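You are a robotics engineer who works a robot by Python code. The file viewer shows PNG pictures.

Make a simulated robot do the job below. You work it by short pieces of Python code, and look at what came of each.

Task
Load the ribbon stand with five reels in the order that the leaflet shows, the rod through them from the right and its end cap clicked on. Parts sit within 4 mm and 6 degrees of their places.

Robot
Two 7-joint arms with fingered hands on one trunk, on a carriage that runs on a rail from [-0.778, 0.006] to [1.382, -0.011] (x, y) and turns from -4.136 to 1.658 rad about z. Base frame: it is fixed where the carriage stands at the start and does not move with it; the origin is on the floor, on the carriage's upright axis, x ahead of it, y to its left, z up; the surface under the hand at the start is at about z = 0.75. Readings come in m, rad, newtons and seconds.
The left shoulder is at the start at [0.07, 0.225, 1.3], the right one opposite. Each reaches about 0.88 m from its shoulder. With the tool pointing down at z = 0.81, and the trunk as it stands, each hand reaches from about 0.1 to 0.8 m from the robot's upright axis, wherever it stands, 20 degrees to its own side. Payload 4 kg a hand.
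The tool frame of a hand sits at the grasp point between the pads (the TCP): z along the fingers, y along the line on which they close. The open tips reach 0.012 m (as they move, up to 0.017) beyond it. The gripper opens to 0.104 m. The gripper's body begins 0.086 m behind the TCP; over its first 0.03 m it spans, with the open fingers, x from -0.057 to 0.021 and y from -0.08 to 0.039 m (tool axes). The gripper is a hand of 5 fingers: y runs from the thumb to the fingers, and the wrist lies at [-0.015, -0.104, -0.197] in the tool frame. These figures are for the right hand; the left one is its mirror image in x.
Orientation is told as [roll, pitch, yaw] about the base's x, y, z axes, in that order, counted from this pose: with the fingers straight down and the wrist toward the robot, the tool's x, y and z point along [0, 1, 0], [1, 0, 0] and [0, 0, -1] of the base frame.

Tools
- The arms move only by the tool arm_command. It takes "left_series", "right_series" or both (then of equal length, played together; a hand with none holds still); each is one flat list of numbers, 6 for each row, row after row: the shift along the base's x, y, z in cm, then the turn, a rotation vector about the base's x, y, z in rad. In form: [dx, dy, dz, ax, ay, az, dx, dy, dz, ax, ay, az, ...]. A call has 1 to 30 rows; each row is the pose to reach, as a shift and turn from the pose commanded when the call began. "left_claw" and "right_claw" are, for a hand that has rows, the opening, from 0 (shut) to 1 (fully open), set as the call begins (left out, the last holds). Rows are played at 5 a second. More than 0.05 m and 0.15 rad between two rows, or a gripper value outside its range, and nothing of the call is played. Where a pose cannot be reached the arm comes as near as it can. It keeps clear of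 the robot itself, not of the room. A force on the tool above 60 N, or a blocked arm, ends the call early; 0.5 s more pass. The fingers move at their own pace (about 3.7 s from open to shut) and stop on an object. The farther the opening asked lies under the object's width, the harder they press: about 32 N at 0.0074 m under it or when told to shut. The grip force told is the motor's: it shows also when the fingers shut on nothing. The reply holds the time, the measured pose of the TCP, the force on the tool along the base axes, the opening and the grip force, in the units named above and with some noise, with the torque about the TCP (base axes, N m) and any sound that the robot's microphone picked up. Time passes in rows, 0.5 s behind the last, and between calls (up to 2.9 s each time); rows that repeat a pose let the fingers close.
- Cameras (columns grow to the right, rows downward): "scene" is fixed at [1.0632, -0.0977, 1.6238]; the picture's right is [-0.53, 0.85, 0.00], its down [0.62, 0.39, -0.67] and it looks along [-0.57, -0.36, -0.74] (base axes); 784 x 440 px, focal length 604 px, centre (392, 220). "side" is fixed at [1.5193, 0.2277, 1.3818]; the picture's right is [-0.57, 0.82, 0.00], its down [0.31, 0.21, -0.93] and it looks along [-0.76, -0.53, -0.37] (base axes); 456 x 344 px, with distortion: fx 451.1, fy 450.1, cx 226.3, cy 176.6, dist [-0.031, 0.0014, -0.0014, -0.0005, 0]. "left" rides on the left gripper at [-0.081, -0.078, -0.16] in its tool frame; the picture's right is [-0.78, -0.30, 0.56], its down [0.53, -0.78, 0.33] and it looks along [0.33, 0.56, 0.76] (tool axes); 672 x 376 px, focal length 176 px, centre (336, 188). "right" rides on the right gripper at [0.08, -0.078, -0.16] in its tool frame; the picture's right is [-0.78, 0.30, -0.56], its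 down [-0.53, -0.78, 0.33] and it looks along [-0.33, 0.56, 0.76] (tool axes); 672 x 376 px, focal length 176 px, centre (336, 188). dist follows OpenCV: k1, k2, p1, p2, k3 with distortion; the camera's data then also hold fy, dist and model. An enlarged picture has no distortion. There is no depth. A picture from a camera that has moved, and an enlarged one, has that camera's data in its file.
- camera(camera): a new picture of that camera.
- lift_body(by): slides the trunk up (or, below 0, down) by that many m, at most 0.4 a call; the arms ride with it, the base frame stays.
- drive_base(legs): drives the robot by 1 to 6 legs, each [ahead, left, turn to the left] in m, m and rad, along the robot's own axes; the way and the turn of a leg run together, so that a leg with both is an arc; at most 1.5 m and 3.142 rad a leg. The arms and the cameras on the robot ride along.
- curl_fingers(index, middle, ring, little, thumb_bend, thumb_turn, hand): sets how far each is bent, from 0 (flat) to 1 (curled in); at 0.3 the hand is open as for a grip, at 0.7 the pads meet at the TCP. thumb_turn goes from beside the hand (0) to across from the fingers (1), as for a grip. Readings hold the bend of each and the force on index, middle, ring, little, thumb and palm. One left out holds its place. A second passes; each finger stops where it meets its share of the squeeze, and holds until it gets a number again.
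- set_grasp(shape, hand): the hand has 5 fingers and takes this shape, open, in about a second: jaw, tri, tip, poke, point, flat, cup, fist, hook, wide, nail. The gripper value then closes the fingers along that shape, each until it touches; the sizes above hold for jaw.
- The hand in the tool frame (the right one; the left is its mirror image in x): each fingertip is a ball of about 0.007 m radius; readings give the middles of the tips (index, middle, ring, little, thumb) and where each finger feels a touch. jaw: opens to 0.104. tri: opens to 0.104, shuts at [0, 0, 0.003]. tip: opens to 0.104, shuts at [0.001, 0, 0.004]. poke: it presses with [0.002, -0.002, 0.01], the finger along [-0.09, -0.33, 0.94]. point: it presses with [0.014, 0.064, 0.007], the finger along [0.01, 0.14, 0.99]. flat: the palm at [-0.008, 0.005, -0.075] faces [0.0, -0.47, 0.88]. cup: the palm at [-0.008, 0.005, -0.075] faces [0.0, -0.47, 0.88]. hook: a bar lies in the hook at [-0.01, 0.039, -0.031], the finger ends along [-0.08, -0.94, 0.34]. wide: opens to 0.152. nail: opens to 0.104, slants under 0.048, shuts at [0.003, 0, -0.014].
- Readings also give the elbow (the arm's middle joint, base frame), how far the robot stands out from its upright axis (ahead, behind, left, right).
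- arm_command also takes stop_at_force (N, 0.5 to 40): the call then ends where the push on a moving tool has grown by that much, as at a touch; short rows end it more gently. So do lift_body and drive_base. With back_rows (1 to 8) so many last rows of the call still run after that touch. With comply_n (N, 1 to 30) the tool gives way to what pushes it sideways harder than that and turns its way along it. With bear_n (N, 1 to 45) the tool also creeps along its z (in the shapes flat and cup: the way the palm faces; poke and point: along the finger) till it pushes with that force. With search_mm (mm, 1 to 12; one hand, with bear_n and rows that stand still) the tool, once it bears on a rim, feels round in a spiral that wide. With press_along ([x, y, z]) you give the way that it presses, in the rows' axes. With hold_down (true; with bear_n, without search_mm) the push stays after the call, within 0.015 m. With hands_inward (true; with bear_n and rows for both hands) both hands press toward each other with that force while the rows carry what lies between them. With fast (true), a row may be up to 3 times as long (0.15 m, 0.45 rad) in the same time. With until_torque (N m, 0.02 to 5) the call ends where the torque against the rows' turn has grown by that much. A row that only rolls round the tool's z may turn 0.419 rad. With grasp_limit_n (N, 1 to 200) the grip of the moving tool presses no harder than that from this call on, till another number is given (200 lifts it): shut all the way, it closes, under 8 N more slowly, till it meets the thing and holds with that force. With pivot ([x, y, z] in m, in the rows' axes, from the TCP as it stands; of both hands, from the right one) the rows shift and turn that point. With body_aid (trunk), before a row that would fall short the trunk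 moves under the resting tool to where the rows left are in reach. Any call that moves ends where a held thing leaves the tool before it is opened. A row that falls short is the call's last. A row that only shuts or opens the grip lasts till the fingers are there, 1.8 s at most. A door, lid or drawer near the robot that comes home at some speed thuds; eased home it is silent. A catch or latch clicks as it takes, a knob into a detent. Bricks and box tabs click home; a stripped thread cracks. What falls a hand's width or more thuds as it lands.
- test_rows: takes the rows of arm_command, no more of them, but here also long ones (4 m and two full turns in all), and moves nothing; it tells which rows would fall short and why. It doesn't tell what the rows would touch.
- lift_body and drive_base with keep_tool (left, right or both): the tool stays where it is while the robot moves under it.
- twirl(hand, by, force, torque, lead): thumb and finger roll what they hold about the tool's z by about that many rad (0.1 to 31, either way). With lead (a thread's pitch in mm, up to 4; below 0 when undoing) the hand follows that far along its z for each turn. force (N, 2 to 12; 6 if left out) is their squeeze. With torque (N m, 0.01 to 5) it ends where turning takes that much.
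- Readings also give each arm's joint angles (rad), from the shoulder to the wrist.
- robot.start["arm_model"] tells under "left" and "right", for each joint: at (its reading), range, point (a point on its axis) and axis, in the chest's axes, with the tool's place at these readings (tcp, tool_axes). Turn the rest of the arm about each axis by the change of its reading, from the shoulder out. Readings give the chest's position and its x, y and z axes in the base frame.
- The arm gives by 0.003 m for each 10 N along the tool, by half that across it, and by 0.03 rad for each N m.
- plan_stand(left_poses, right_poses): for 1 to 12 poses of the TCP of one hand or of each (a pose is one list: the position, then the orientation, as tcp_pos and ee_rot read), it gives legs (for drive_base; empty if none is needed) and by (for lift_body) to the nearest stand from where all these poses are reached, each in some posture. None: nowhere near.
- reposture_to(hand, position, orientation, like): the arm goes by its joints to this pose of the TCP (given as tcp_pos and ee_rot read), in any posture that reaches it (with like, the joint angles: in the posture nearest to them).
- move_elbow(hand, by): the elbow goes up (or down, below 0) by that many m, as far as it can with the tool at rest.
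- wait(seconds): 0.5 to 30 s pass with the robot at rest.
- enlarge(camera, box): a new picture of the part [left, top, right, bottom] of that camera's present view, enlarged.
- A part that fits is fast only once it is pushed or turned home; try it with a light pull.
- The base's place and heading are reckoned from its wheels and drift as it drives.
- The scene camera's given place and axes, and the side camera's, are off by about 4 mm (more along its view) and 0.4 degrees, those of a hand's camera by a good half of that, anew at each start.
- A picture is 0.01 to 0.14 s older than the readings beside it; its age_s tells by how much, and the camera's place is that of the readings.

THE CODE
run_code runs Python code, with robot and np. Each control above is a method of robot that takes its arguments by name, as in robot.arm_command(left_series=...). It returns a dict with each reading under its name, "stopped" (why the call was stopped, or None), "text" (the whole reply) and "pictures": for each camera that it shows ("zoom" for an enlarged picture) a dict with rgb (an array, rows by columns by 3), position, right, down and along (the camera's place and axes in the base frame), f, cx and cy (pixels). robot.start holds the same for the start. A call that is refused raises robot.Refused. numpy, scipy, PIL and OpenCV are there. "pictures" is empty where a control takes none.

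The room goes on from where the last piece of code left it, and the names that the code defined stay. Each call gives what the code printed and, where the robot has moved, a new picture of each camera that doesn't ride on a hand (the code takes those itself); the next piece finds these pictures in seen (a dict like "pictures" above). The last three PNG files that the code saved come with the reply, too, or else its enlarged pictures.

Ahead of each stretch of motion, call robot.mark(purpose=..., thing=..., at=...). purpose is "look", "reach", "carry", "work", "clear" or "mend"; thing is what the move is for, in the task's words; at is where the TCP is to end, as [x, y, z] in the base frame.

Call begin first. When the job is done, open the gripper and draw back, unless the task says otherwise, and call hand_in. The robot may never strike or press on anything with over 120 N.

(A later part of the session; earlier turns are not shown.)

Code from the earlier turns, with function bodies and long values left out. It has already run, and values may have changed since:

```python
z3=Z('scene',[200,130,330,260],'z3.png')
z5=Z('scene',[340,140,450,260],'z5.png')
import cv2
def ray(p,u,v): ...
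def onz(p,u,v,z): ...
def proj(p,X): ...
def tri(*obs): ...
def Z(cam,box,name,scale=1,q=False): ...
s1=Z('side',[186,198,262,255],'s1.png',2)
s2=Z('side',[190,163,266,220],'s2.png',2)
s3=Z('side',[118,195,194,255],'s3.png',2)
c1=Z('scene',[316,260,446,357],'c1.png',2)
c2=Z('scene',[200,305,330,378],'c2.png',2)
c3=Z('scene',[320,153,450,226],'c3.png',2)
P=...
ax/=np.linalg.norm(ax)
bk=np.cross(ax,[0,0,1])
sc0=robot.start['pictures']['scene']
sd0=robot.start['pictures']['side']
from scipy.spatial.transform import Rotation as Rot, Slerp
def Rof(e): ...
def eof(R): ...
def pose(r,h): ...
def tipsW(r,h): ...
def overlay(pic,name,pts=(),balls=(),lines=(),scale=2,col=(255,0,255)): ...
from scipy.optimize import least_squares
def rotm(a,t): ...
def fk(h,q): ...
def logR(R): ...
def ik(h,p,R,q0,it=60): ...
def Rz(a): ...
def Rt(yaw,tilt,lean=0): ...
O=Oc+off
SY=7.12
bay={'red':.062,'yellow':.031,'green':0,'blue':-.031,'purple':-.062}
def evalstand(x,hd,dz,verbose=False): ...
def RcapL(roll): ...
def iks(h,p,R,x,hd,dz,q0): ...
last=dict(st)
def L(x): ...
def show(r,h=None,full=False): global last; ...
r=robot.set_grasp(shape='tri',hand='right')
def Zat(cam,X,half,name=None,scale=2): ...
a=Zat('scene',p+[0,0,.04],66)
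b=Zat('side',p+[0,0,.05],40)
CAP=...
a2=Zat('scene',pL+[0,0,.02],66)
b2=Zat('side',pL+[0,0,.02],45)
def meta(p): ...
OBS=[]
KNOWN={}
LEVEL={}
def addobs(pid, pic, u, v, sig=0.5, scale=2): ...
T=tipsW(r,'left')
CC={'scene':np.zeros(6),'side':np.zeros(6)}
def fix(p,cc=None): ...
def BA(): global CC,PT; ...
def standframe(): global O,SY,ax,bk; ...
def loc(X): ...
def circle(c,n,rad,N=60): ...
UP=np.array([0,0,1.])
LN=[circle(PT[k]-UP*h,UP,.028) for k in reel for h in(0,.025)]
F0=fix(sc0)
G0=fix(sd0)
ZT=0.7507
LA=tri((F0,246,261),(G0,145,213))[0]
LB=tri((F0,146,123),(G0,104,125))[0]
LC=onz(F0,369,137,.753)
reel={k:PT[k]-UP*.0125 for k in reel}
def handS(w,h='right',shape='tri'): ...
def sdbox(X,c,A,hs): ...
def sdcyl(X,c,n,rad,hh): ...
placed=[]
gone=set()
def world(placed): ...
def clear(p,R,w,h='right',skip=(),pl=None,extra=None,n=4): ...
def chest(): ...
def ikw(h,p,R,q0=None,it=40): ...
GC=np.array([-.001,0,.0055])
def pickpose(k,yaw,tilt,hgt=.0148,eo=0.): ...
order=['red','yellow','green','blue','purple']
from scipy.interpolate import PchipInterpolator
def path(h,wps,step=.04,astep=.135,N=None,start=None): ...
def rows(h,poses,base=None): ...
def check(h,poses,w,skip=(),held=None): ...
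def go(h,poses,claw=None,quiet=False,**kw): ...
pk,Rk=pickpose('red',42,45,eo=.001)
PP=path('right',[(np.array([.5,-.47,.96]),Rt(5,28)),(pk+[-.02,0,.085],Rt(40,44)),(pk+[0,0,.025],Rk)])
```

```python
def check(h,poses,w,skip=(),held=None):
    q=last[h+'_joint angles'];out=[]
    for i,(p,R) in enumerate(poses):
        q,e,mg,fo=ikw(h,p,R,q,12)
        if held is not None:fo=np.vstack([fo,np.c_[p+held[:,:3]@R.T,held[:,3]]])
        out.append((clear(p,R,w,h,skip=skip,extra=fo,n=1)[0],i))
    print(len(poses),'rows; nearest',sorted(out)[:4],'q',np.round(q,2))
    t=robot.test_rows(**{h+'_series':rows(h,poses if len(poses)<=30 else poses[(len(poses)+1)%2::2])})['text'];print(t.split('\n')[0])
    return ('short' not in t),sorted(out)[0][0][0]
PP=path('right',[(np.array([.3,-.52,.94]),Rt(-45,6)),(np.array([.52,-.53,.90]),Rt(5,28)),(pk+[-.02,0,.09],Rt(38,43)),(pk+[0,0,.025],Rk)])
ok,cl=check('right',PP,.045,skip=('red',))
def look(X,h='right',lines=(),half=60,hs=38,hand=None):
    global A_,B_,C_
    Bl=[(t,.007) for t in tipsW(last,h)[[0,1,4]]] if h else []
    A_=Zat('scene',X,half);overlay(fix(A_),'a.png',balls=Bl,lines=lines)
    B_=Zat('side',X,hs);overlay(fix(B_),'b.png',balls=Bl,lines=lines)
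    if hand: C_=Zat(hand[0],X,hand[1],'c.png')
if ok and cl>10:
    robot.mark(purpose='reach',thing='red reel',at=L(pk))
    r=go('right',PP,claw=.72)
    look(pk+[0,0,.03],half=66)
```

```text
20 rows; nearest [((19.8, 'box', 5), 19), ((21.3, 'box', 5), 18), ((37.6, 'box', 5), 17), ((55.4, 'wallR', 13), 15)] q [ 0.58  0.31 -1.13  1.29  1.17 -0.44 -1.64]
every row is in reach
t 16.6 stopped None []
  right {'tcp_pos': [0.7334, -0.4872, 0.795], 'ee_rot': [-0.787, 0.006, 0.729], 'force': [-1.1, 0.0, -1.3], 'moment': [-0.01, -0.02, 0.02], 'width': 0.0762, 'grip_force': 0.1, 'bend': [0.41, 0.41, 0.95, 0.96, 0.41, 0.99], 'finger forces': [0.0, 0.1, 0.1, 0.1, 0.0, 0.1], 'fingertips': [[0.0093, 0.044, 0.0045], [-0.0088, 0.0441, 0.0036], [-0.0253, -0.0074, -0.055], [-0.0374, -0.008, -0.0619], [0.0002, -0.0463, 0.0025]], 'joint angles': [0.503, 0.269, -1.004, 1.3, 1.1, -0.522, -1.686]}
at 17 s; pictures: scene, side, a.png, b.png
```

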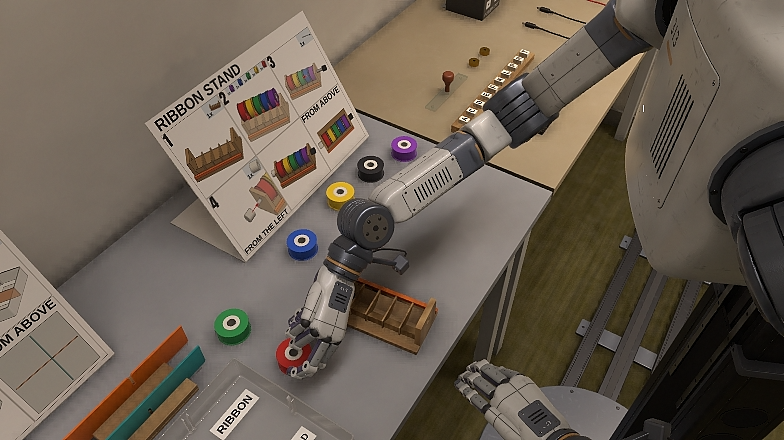

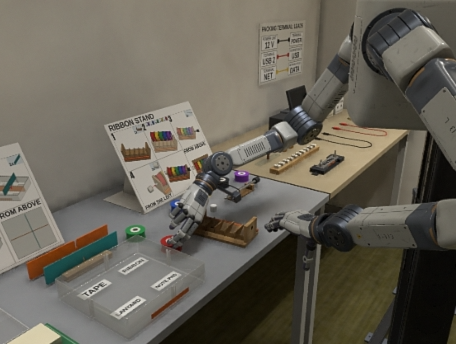

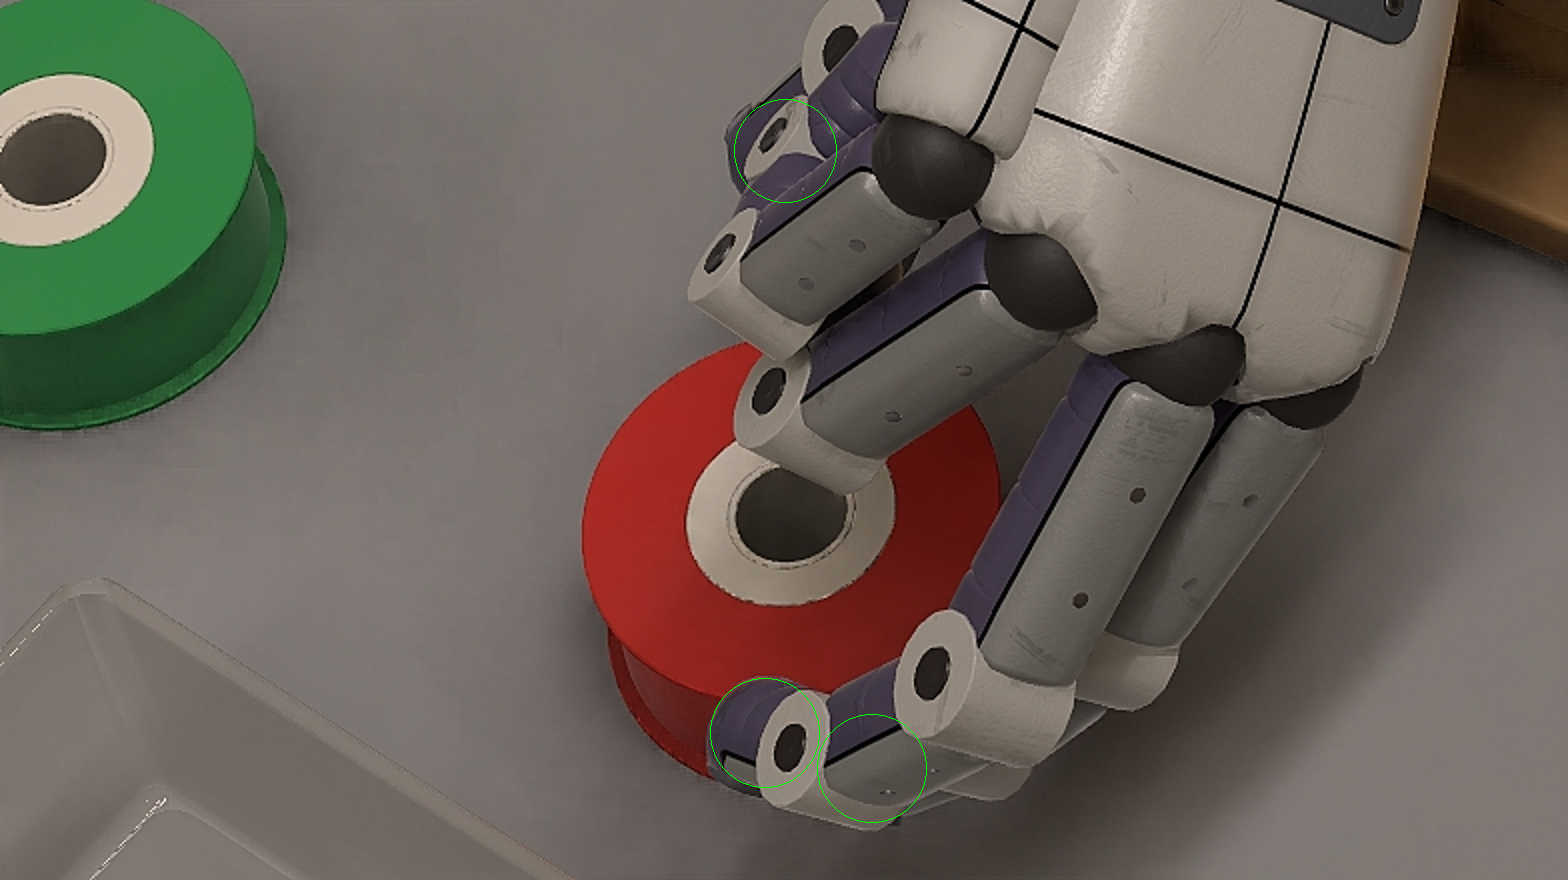

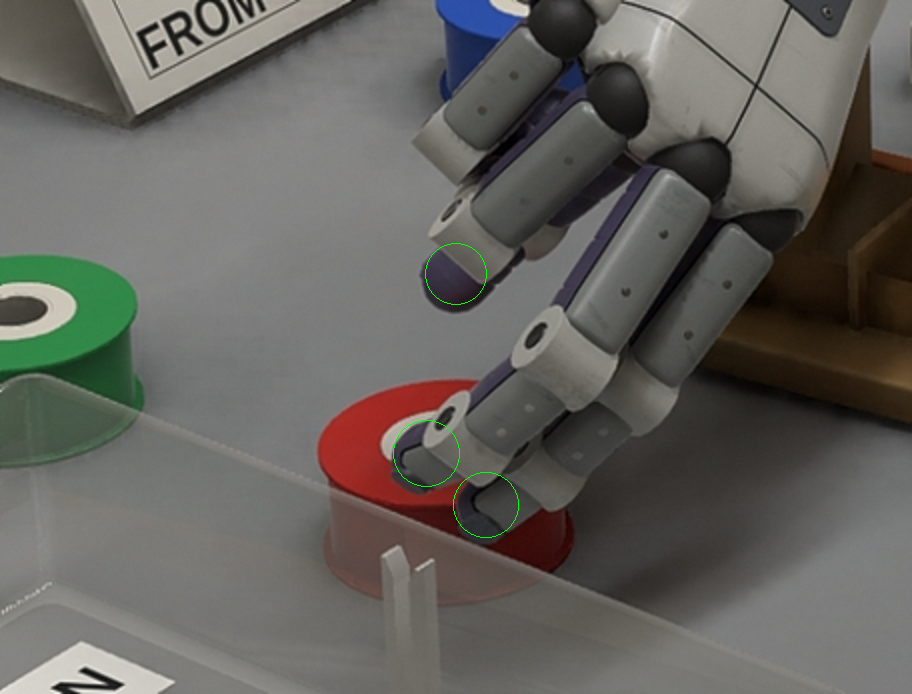

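```python
GC=np.array([.0006,-.001,.0038])
pk,Rk=pickpose('red',42,45,hgt=.0155,eo=.0005)
r=go('right',path('right',[(pk,Rk)],N=4))
print(tipsW(r,'right')[[0,1,4]]-np.r_[reel['red'][:2],ZT])
r=robot.arm_command(right_series=[0]*6,right_claw=0,grasp_limit_n=12);show(r,full=True)
print(tipsW(r,'right')[[0,1,4]]-np.r_[reel['red'][:2],ZT])
def reelL(c,n): return [circle(c+n*s,n,.028) for s in(-.0125,.0125)]+[circle(c+n*s,n,.0074) for s in(-.0125,.0125)]
look(pk+[0,0,.02],half=66,lines=reelL(reel['red'],UP),hand=('right',110))
```

```text
t 17.7 stopped None []
  right {'tcp_pos': [0.7345, -0.4881, 0.7666], 'ee_rot': [-0.787, -0.002, 0.739], 'force': [-0.4, 0.5, -1.0], 'moment': [0.03, -0.03, -0.01], 'width': 0.0762, 'grip_force': 0.1, 'bend': [0.41, 0.41, 0.95, 0.96, 0.41, 0.99], 'finger forces': [0.0, 0.0, 0.1, 0.0, 0.0, 0.0], 'fingertips': [[0.0093, 0.044, 0.0045], [-0.0088, 0.0441, 0.0036], [-0.0253, -0.0074, -0.055], [-0.0374, -0.008, -0.0619], [0.0002, -0.0463, 0.0025]], 'joint angles': [0.506, 0.236, -1.021, 1.183, 1.251, -0.471, -1.862]}
[[ 0.0284  0.0358  0.0062]
 [ 0.0366  0.0269  0.0197]
 [-0.035  -0.0287  0.0139]]
time: 19.8
left_tcp_pos: [0.6787, -0.1651, 0.8408]
left_ee_rot: [0.001, -0.438, -2.019]
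left_force: [0.2, -0.1, -0.3]
left_mean force: [0.13, -0.05, -0.04]
left_moment: [-0.01, -0.03, -0.02]
left_width: 0.1036
left_grip_force: 0.0
left_shape: jaw
left_bend: [0.3, 0.3, 0.3, 0.3, 0.3, 0.97]
left_finger forces: [0.1, 0.0, 0.0, 0.0, 0.0, 0.0]
left_fingertips: [[-0.0062, 0.0574, 0.0029], [0.011, 0.0597, 0.0047], [0.0284, 0.0602, -0.0004], [0.0428, 0.0571, -0.019], [0.0003, -0.0586, 0.0016]]
left_joint angles: [-0.705, 0.939, -0.459, 2.19, 0.613, -0.042, -0.325]
left_elbow: [0.881, 0.2478, 1.1275]
right_tcp_pos: [0.7343, -0.4882, 0.7668]
right_ee_rot: [-0.787, -0.002, 0.739]
right_force: [-0.1, 0.4, 0.4]
right_mean force: [0.15, 0.19, 0.35]
right_moment: [0.02, -0.03, 0.02]
right_width: 0.047
right_grip_force: 12.4
right_shape: tri
right_bend: [0.53, 0.52, 0.98, 1.0, 0.5, 1.0]
right_finger forces: [6.0, 6.1, 0.1, 0.1, 11.5, 0.0]
right_fingertips: [[0.0093, 0.0291, 0.0042], [-0.0075, 0.0291, 0.0044], [-0.0252, -0.0064, -0.0601], [-0.0358, -0.007, -0.0673], [-0.0002, -0.0358, 0.003]]
right_touch: [[0.008, 0.0245, 0.0051], [-0.0082, 0.0256, 0.0041], -, -, [0.0008, -0.0301, 0.0038]]
right_joint angles: [0.506, 0.237, -1.019, 1.185, 1.25, -0.473, -1.861]
right_elbow: [0.289, -0.3434, 1.0132]
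right joints allow a turn about the tool's z of: [1.047, -3.491]
trunk travel left (down, up): [-0.796, 0.144]
robot x, y, heading: [0.4542, -0.0008, -1.145]
stands out: [0.597, 0.723, 1.097, 1.369]
chest position: [0.4537, -0.004, 1.3006]
chest axes: [[0.412, -0.9112, 0.0001], [0.9112, 0.412, 0.0], [0.0, 0.0001, 1.0]]
[[ 0.017   0.0259  0.0066]
 [ 0.0251  0.017   0.0184]
 [-0.027  -0.0222  0.0141]]
at 20 s; pictures: scene, side, a.png, b.png, c.png
```

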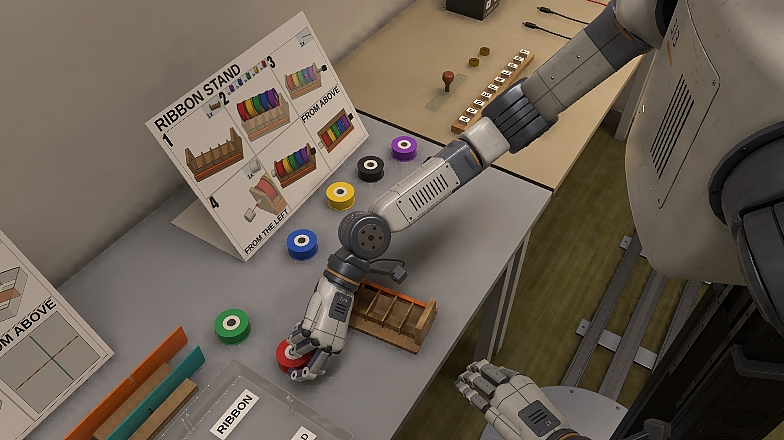

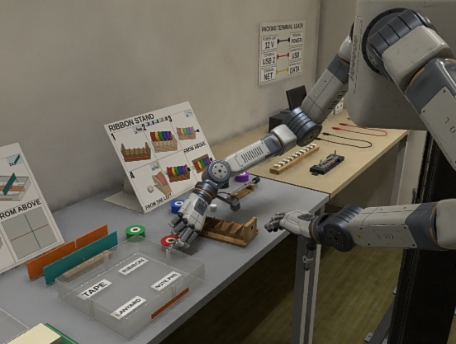

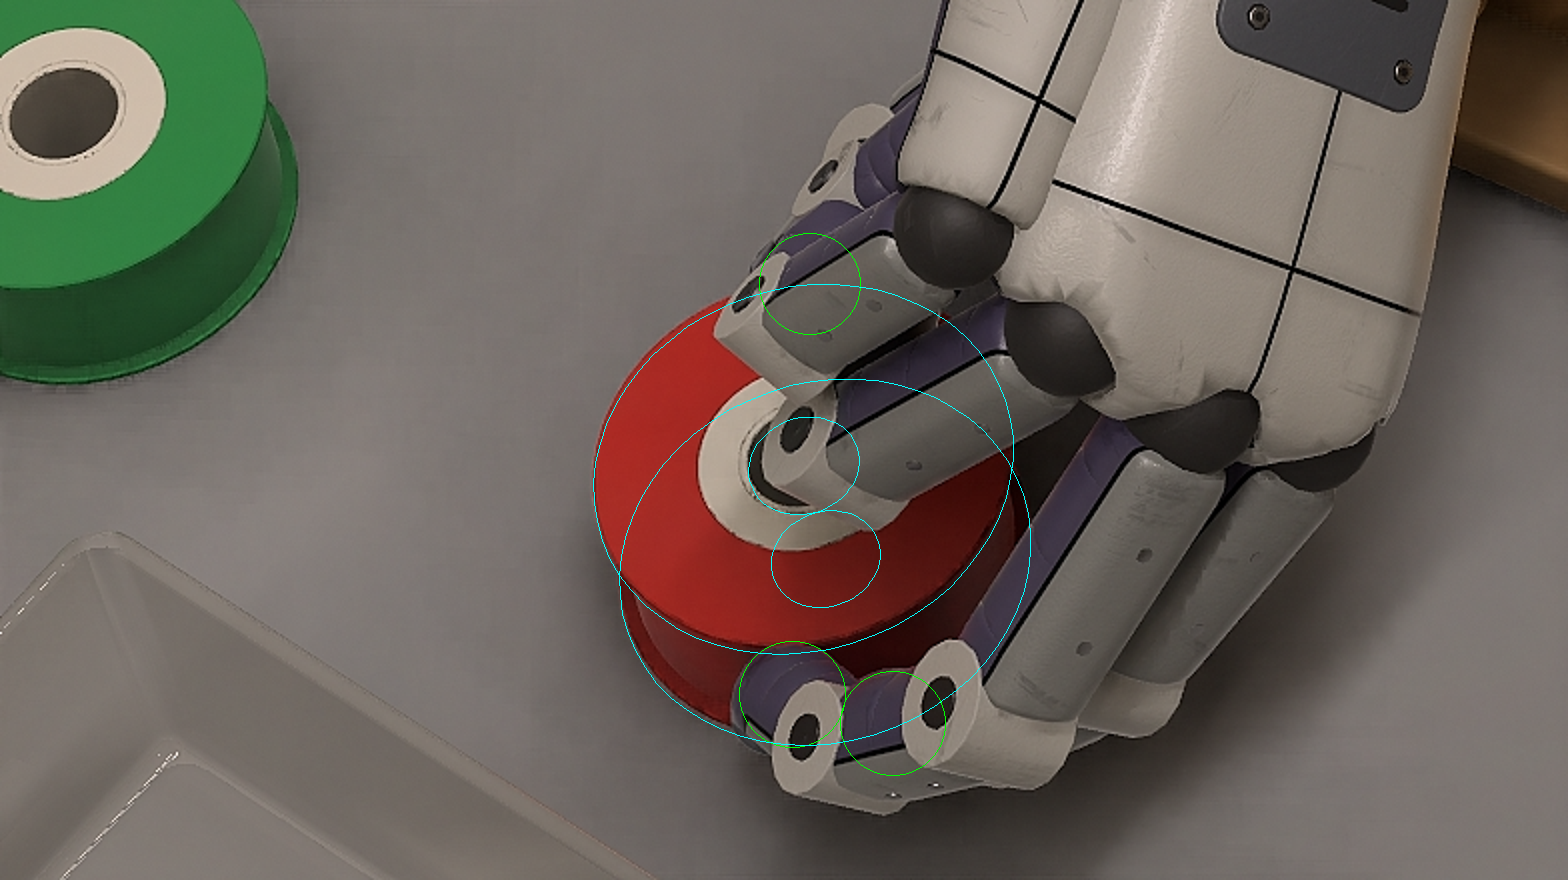

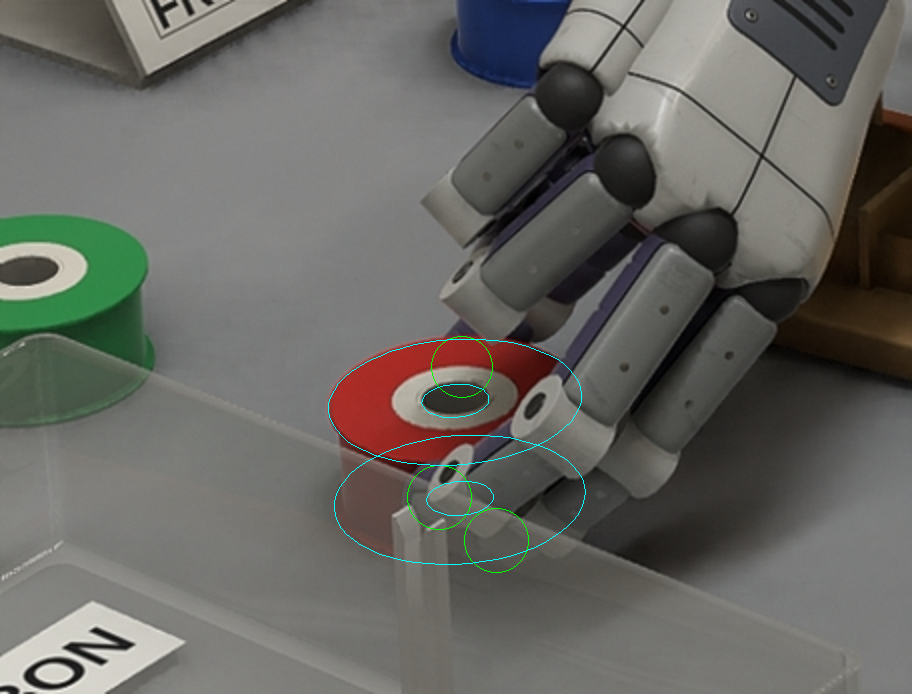

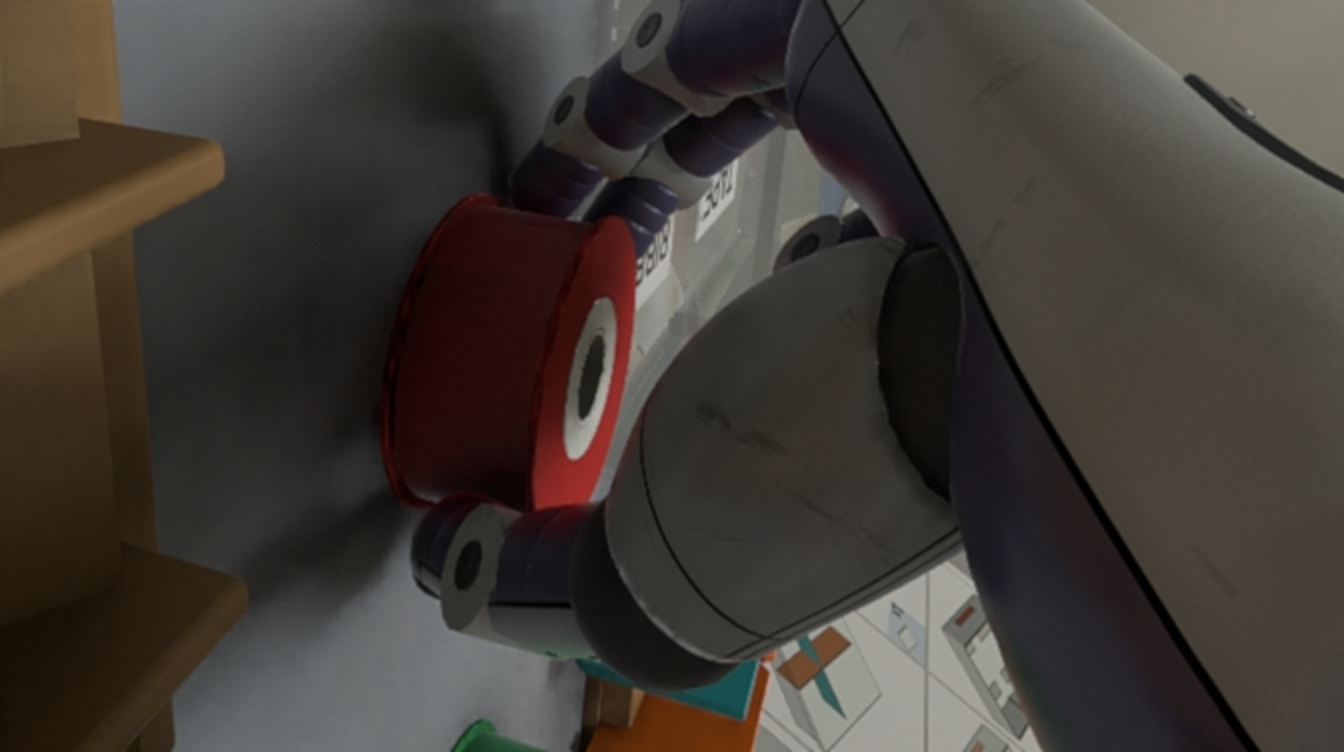

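```python
cmd={h:pose(last,h) for h in('left','right')}
def rows(h,poses,base=None):
    p0,Rc=base or cmd[h];return L(np.ravel([np.r_[(p-p0)*100,logR(R@Rc.T)] for p,R in poses]))
_path=path
def path(h,wps,**k): return _path(h,wps,start=k.pop('start',cmd[h]),**k)
def go(h,poses,claw=None,**kw):
    for i in range(0,len(poses),30):
        a={h+'_series':rows(h,poses[i:i+30])}
        if claw is not None:a[h+'_claw']=claw
        r=robot.arm_command(**a,**kw);show(r,h);cmd[h]=poses[min(i+29,len(poses)-1)]
        if r['stopped'] or 'bear_n' in kw or 'comply_n' in kw:cmd[h]=pose(r,h)
        if r['stopped']:break
    p,R=pose(r,h);print('  lag mm',np.round((p-cmd[h][0])*1000,1),'rad',logR(R@cmd[h][1].T))
    return r
p,R=pose(last,'right');ct=R.T@(reel['red']-p)+[0,-.001,0];nt=R.T@UP
print(ct,nt)
def heldS(ct,nt): return np.c_[np.vstack([circle(ct+nt*s,nt,.027,16) for s in(-.0115,.0115)]),np.full(32,.001)]
def align(R,nt,target):
    n=R@nt;t=target*np.sign(n@target);v=np.cross(n,t);return Rot.from_rotvec(v/np.linalg.norm(v)*np.arcsin(min(1,np.linalg.norm(v)))).as_matrix()@R
Rp=align(Rt(SY,-45),nt,ax);pl=O+ax*bay['red']-Rp@ct
PP=path('right',[(p+[-.003,.002,.045],Rt(40,40)),(np.array([.66,-.42,.875]),Rt(22,-5)),(pl+[.008,-.006,.075],Rp),(pl+UP*.051,Rp)])
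ok,cl=check('right',PP,.033,skip=('red','table'),held=heldS(ct,nt))
if ok and cl>3:
    robot.mark(purpose='carry',thing='red reel',at=L(pl))
    r=go('right',PP)
    p,R=pose(last,'right')
    look(O+ax*.05+UP*.025,half=66,hs=42,lines=reelL(p+R@ct,R@nt),hand=('right',110))
```

```text
[-0.0003 -0.0019  0.0054] [-0.7082  0.002  -0.706 ]
16 rows; nearest [((5.5, 'wallL', 22), 15), ((16.5, 'wallL', 22), 14), ((27.1, 'box', 4), 0), ((30.5, 'box', 5), 1)] q [ 0.56  0.47 -0.97  1.38  1.71 -1.27 -0.53]
every row is in reach
t 22.2 stopped stopped in row 10 (right hand): the held thing left the tool; the commanded pose is now the measured one ['heard: thud']
  right {'tcp_pos': [0.6456, -0.408, 0.876], 'ee_rot': [0.247, -0.017, 0.321], 'force': [-0.2, 0.1, 0.0], 'moment': [0.02, -0.01, 0.01], 'width': 0.0208, 'grip_force': 0.0, 'bend': [0.62, 0.61, 0.96, 0.97, 0.62, 1.0], 'finger forces': [0.0, 0.0, 0.0, 0.1, 0.1, 0.1], 'fingertips': [[0.0091, 0.0174, 0.0034], [-0.009, 0.018, 0.0045], [-0.025, -0.007, -0.0562], [-0.0359, -0.0078, -0.0631], [0.0002, -0.0191, 0.0032]], 'joint angles': [0.574, 0.311, -0.82, 1.52, 1.215, -1.342, -0.656]}
  lag mm [0. 0. 0.] rad [0. 0. 0.]
at 23 s; pictures: scene, side, a.png, b.png, c.png
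```

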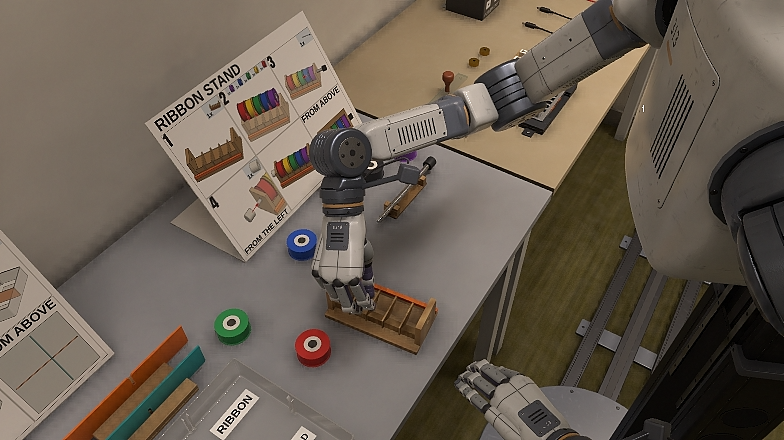

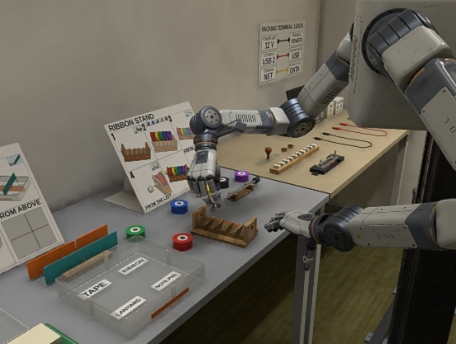

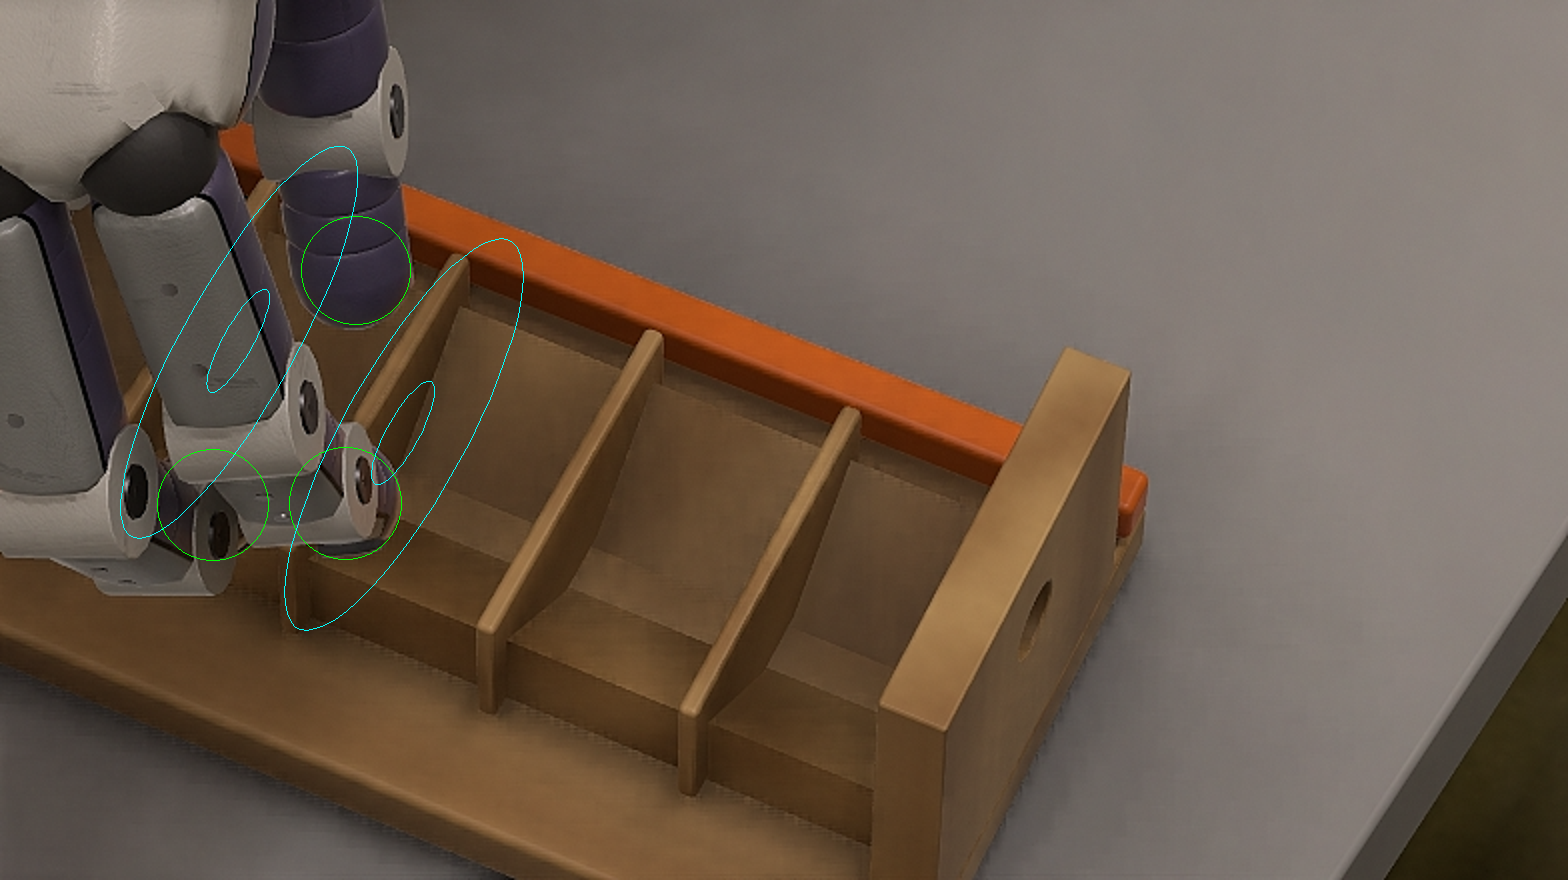

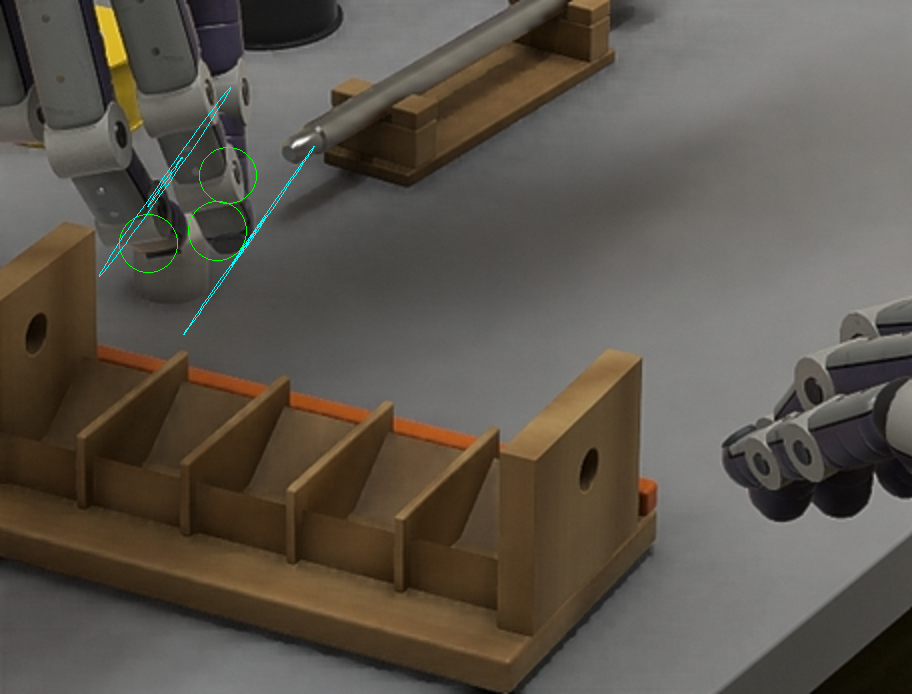

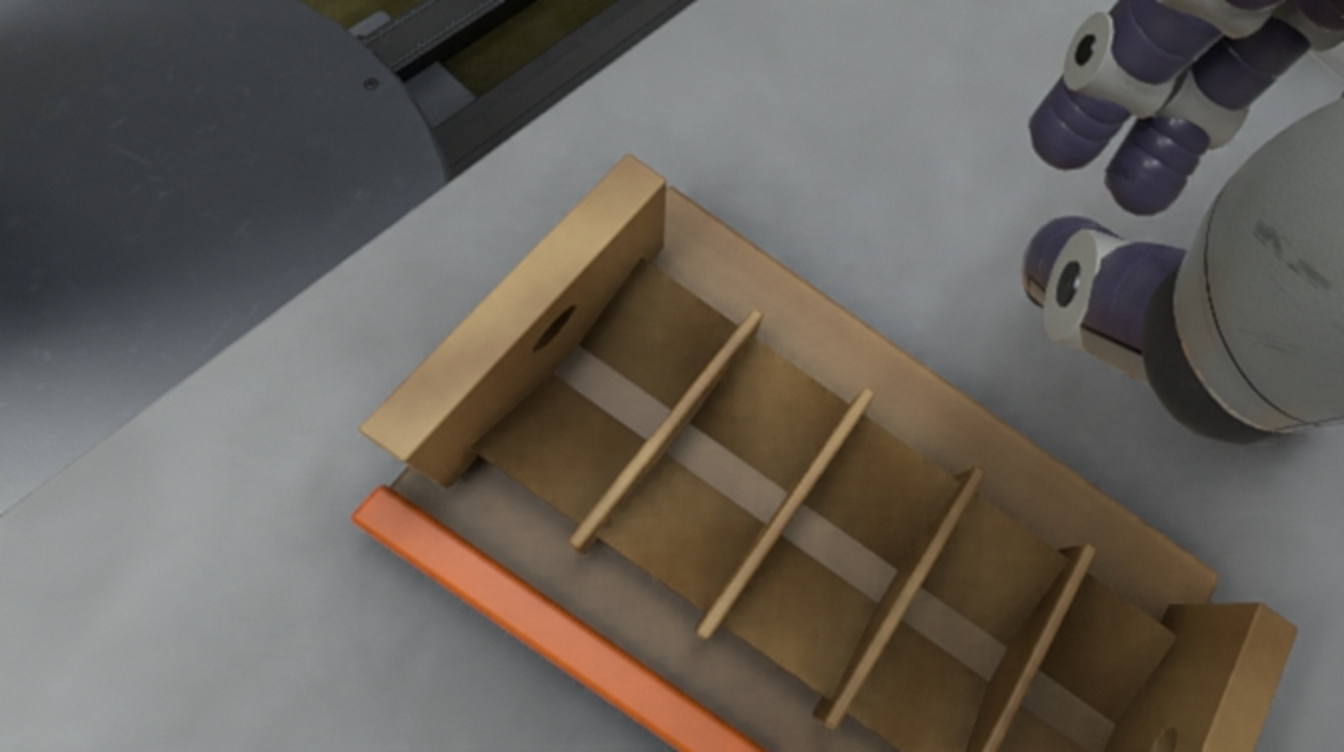

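```python
def standL():
    Ls=[]
    for s in(-1,1):
        Ls.append(np.array([O+ax*s*a+bk*b+UP*.018 for a,b in[(.0763,.032),(.0857,.032),(.0857,-.032),(.0763,-.032),(.0763,.032)]]))
    for s in(-.0465,-.0155,.0155,.0465):Ls.append(np.array([O+ax*s+bk*b-UP*.0105 for b in(-.028,.028)]))
    Ls+=[circle(O+ax*.0857,ax,.006),circle(O-ax*.0763,ax,.006)]
    return Ls
def findreel(guess):
    p=Zat('scene',guess,66);q=fix(p);im=p['rgb'].astype(int)
    uv=proj(q,guess)[0];m=((im.min(2)>150)&(im.max(2)-im.min(2)<70)).astype(np.uint8)
    cs,_=cv2.findContours(m,cv2.RETR_EXTERNAL,cv2.CHAIN_APPROX_NONE)
    cs=[c for c in cs if cv2.contourArea(c)>1500];c=min(cs,key=lambda c:np.linalg.norm(c.reshape(-1,2).mean(0)-uv))
    e=cv2.fitEllipse(c);return onz(q,e[0][0]+.5,e[0][1]+.5,ZT+.025)
X=findreel(onz(F0,312.5,345,ZT+.025));print(X,'green check',findreel(PT['green'])-PT['green'])
reel['red']=X-UP*.0125
look((O+X)/2,h=None,half=100,hs=55,lines=standL()+reelL(reel['red'],UP))
for tl in(45,38):
  for yaw in (-40,-20,0,20,40,60,75,90):
    p,R=pickpose('red',yaw,tl);q,e,mg,fo=ikw('right',p,R)
    print(tl,yaw,np.round(q,2),round(e,3),clear(p,R,.045,skip=('red','table'),extra=fo,n=3))
print([np.round(x[0],3) for x in PP[:10]])
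```

```text
Traceback (most recent call last):
  File "code20", line 15, in <module>
    X=findreel(onz(F0,312.5,345,ZT+.025));print(X,'green check',findreel(PT['green'])-PT['green'])
  File "code20", line 13, in findreel
    cs=[c for c in cs if cv2.contourArea(c)>1500];c=min(cs,key=lambda c:np.linalg.norm(c.reshape(-1,2).mean(0)-uv))
                                                    ~~~^^^^^^^^^^^^^^^^^^^^^^^^^^^^^^^^^^^^^^^^^^^^^^^^^^^^^^^^^^^^
ValueError: min() iterable argument is empty
at 23 s; pictures: 053_zoom.png
```

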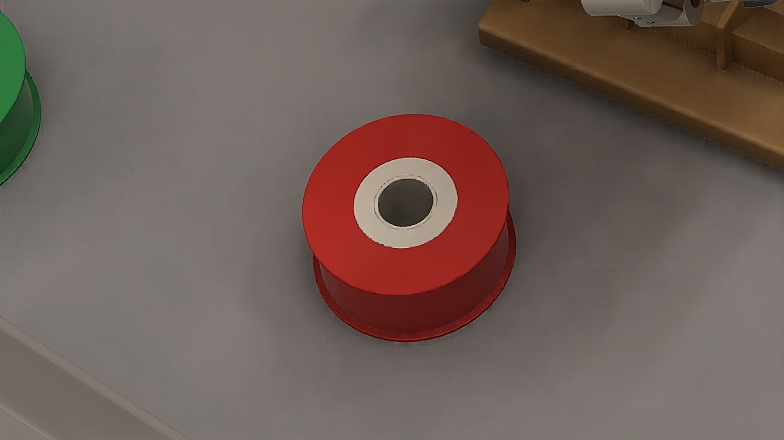

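```python
pz=Zat('scene',onz(F0,312.5,345,ZT+.025),66)
X=onz(fix(pz),405.7,202.7,ZT+.025);print(X)
reel['red']=X-UP*.0125
look((O+X)/2,h=None,half=100,hs=55,lines=standL()+reelL(reel['red'],UP))
for tl in(45,38):
  for yaw in (-40,-20,0,20,40,60,75,90):
    p,R=pickpose('red',yaw,tl);q,e,mg,fo=ikw('right',p,R)
    print(tl,yaw,np.round(q,2),round(e,3),clear(p,R,.045,skip=('red','table'),extra=fo,n=3))
print([np.round(x[0],3) for x in PP[:10]])
```

```text
[ 0.7082 -0.4757  0.7757]
45 -40 [ 0.49 -0.15 -1.2   1.   -0.59 -1.29  0.63] 0.0 [(16.6, 'box', 0), (27.6, 'base', 13), (44.2, 'div0', 13)]
45 -20 [ 0.39  0.02 -1.14  1.24 -0.6  -1.02  0.34] 0.0 [(18.7, 'base', 13), (22.5, 'box', 3), (34.8, 'div0', 13)]
45 0 [ 0.31  0.13 -1.02  1.37 -0.41 -0.69 -0.08] 0.0 [(14.5, 'base', 13), (16.6, 'wallL', 19), (27.1, 'box', 3)]
45 20 [ 0.32  0.24 -0.97  1.4   0.17 -0.46 -0.75] 0.0 [(-9.0, 'wallL', 19), (15.5, 'base', 13), (26.1, 'wallR', 13)]
45 40 [ 0.51  0.35 -1.15  1.33  1.1  -0.37 -1.59] 0.0 [(19.8, 'base', 13), (21.4, 'wallR', 11), (23.5, 'div0', 11)]
45 60 [ 0.48  0.26 -0.88  1.15  1.51 -0.81 -2.34] 0.0 [(6.9, 'wallR', 11), (24.5, 'div0', 11), (25.9, 'base', 12)]
45 75 [ 0.57  0.18 -0.82  0.94  1.57 -1.1  -2.63] 0.0 [(-2.2, 'wallR', 11), (31.5, 'base', 12), (32.1, 'div0', 11)]
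45 90 [ 0.72  0.06 -0.84  0.62  1.62 -1.34 -2.91] 0.0 [(-0.1, 'wallR', 11), (29.5, 'div0', 14), (29.5, 'div1', 0)]
38 -40 [ 0.49 -0.09 -1.17  1.1  -0.49 -1.25  0.62] 0.0 [(24.0, 'box', 0), (27.6, 'base', 13), (44.2, 'div0', 13)]
38 -20 [ 0.41  0.05 -1.11  1.29 -0.44 -0.99  0.31] 0.0 [(18.7, 'base', 13), (24.2, 'box', 3), (34.7, 'div0', 13)]
38 0 [ 0.35  0.15 -1.02  1.39 -0.19 -0.72 -0.15] 0.0 [(14.5, 'base', 13), (23.3, 'wallL', 19), (27.1, 'box', 3)]
38 20 [ 0.39  0.25 -1.    1.4   0.37 -0.54 -0.79] 0.0 [(12.5, 'wallL', 19), (15.5, 'base', 13), (26.0, 'wallR', 12)]
38 40 [ 0.52  0.32 -1.07  1.31  1.11 -0.54 -1.55] 0.0 [(20.8, 'base', 13), (21.1, 'wallR', 11), (29.3, 'div0', 11)]
38 60 [ 0.55  0.25 -0.94  1.12  1.46 -0.87 -2.18] 0.0 [(10.3, 'wallR', 11), (29.1, 'base', 12), (33.4, 'div0', 11)]
38 75 [ 0.64  0.17 -0.91  0.92  1.55 -1.12 -2.48] 0.0 [(7.3, 'wallR', 11), (36.0, 'base', 12), (41.1, 'div0', 11)]
38 90 [ 0.77  0.05 -0.93  0.61  1.6  -1.34 -2.78] 0.0 [(10.6, 'wallR', 11), (38.5, 'div1', 0), (38.7, 'div0', 0)]
[array([ 0.734, -0.488,  0.784]), array([ 0.731, -0.486,  0.814]), array([ 0.725, -0.481,  0.83 ]), array([ 0.716, -0.472,  0.844]), array([ 0.704, -0.461,  0.856]), array([ 0.691, -0.449,  0.865]), array([ 0.678, -0.436,  0.871]), array([ 0.666, -0.425,  0.875]), array([ 0.654, -0.415,  0.875]), array([ 0.643, -0.406,  0.875])]
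at 23 s; pictures: a.png, b.png
```

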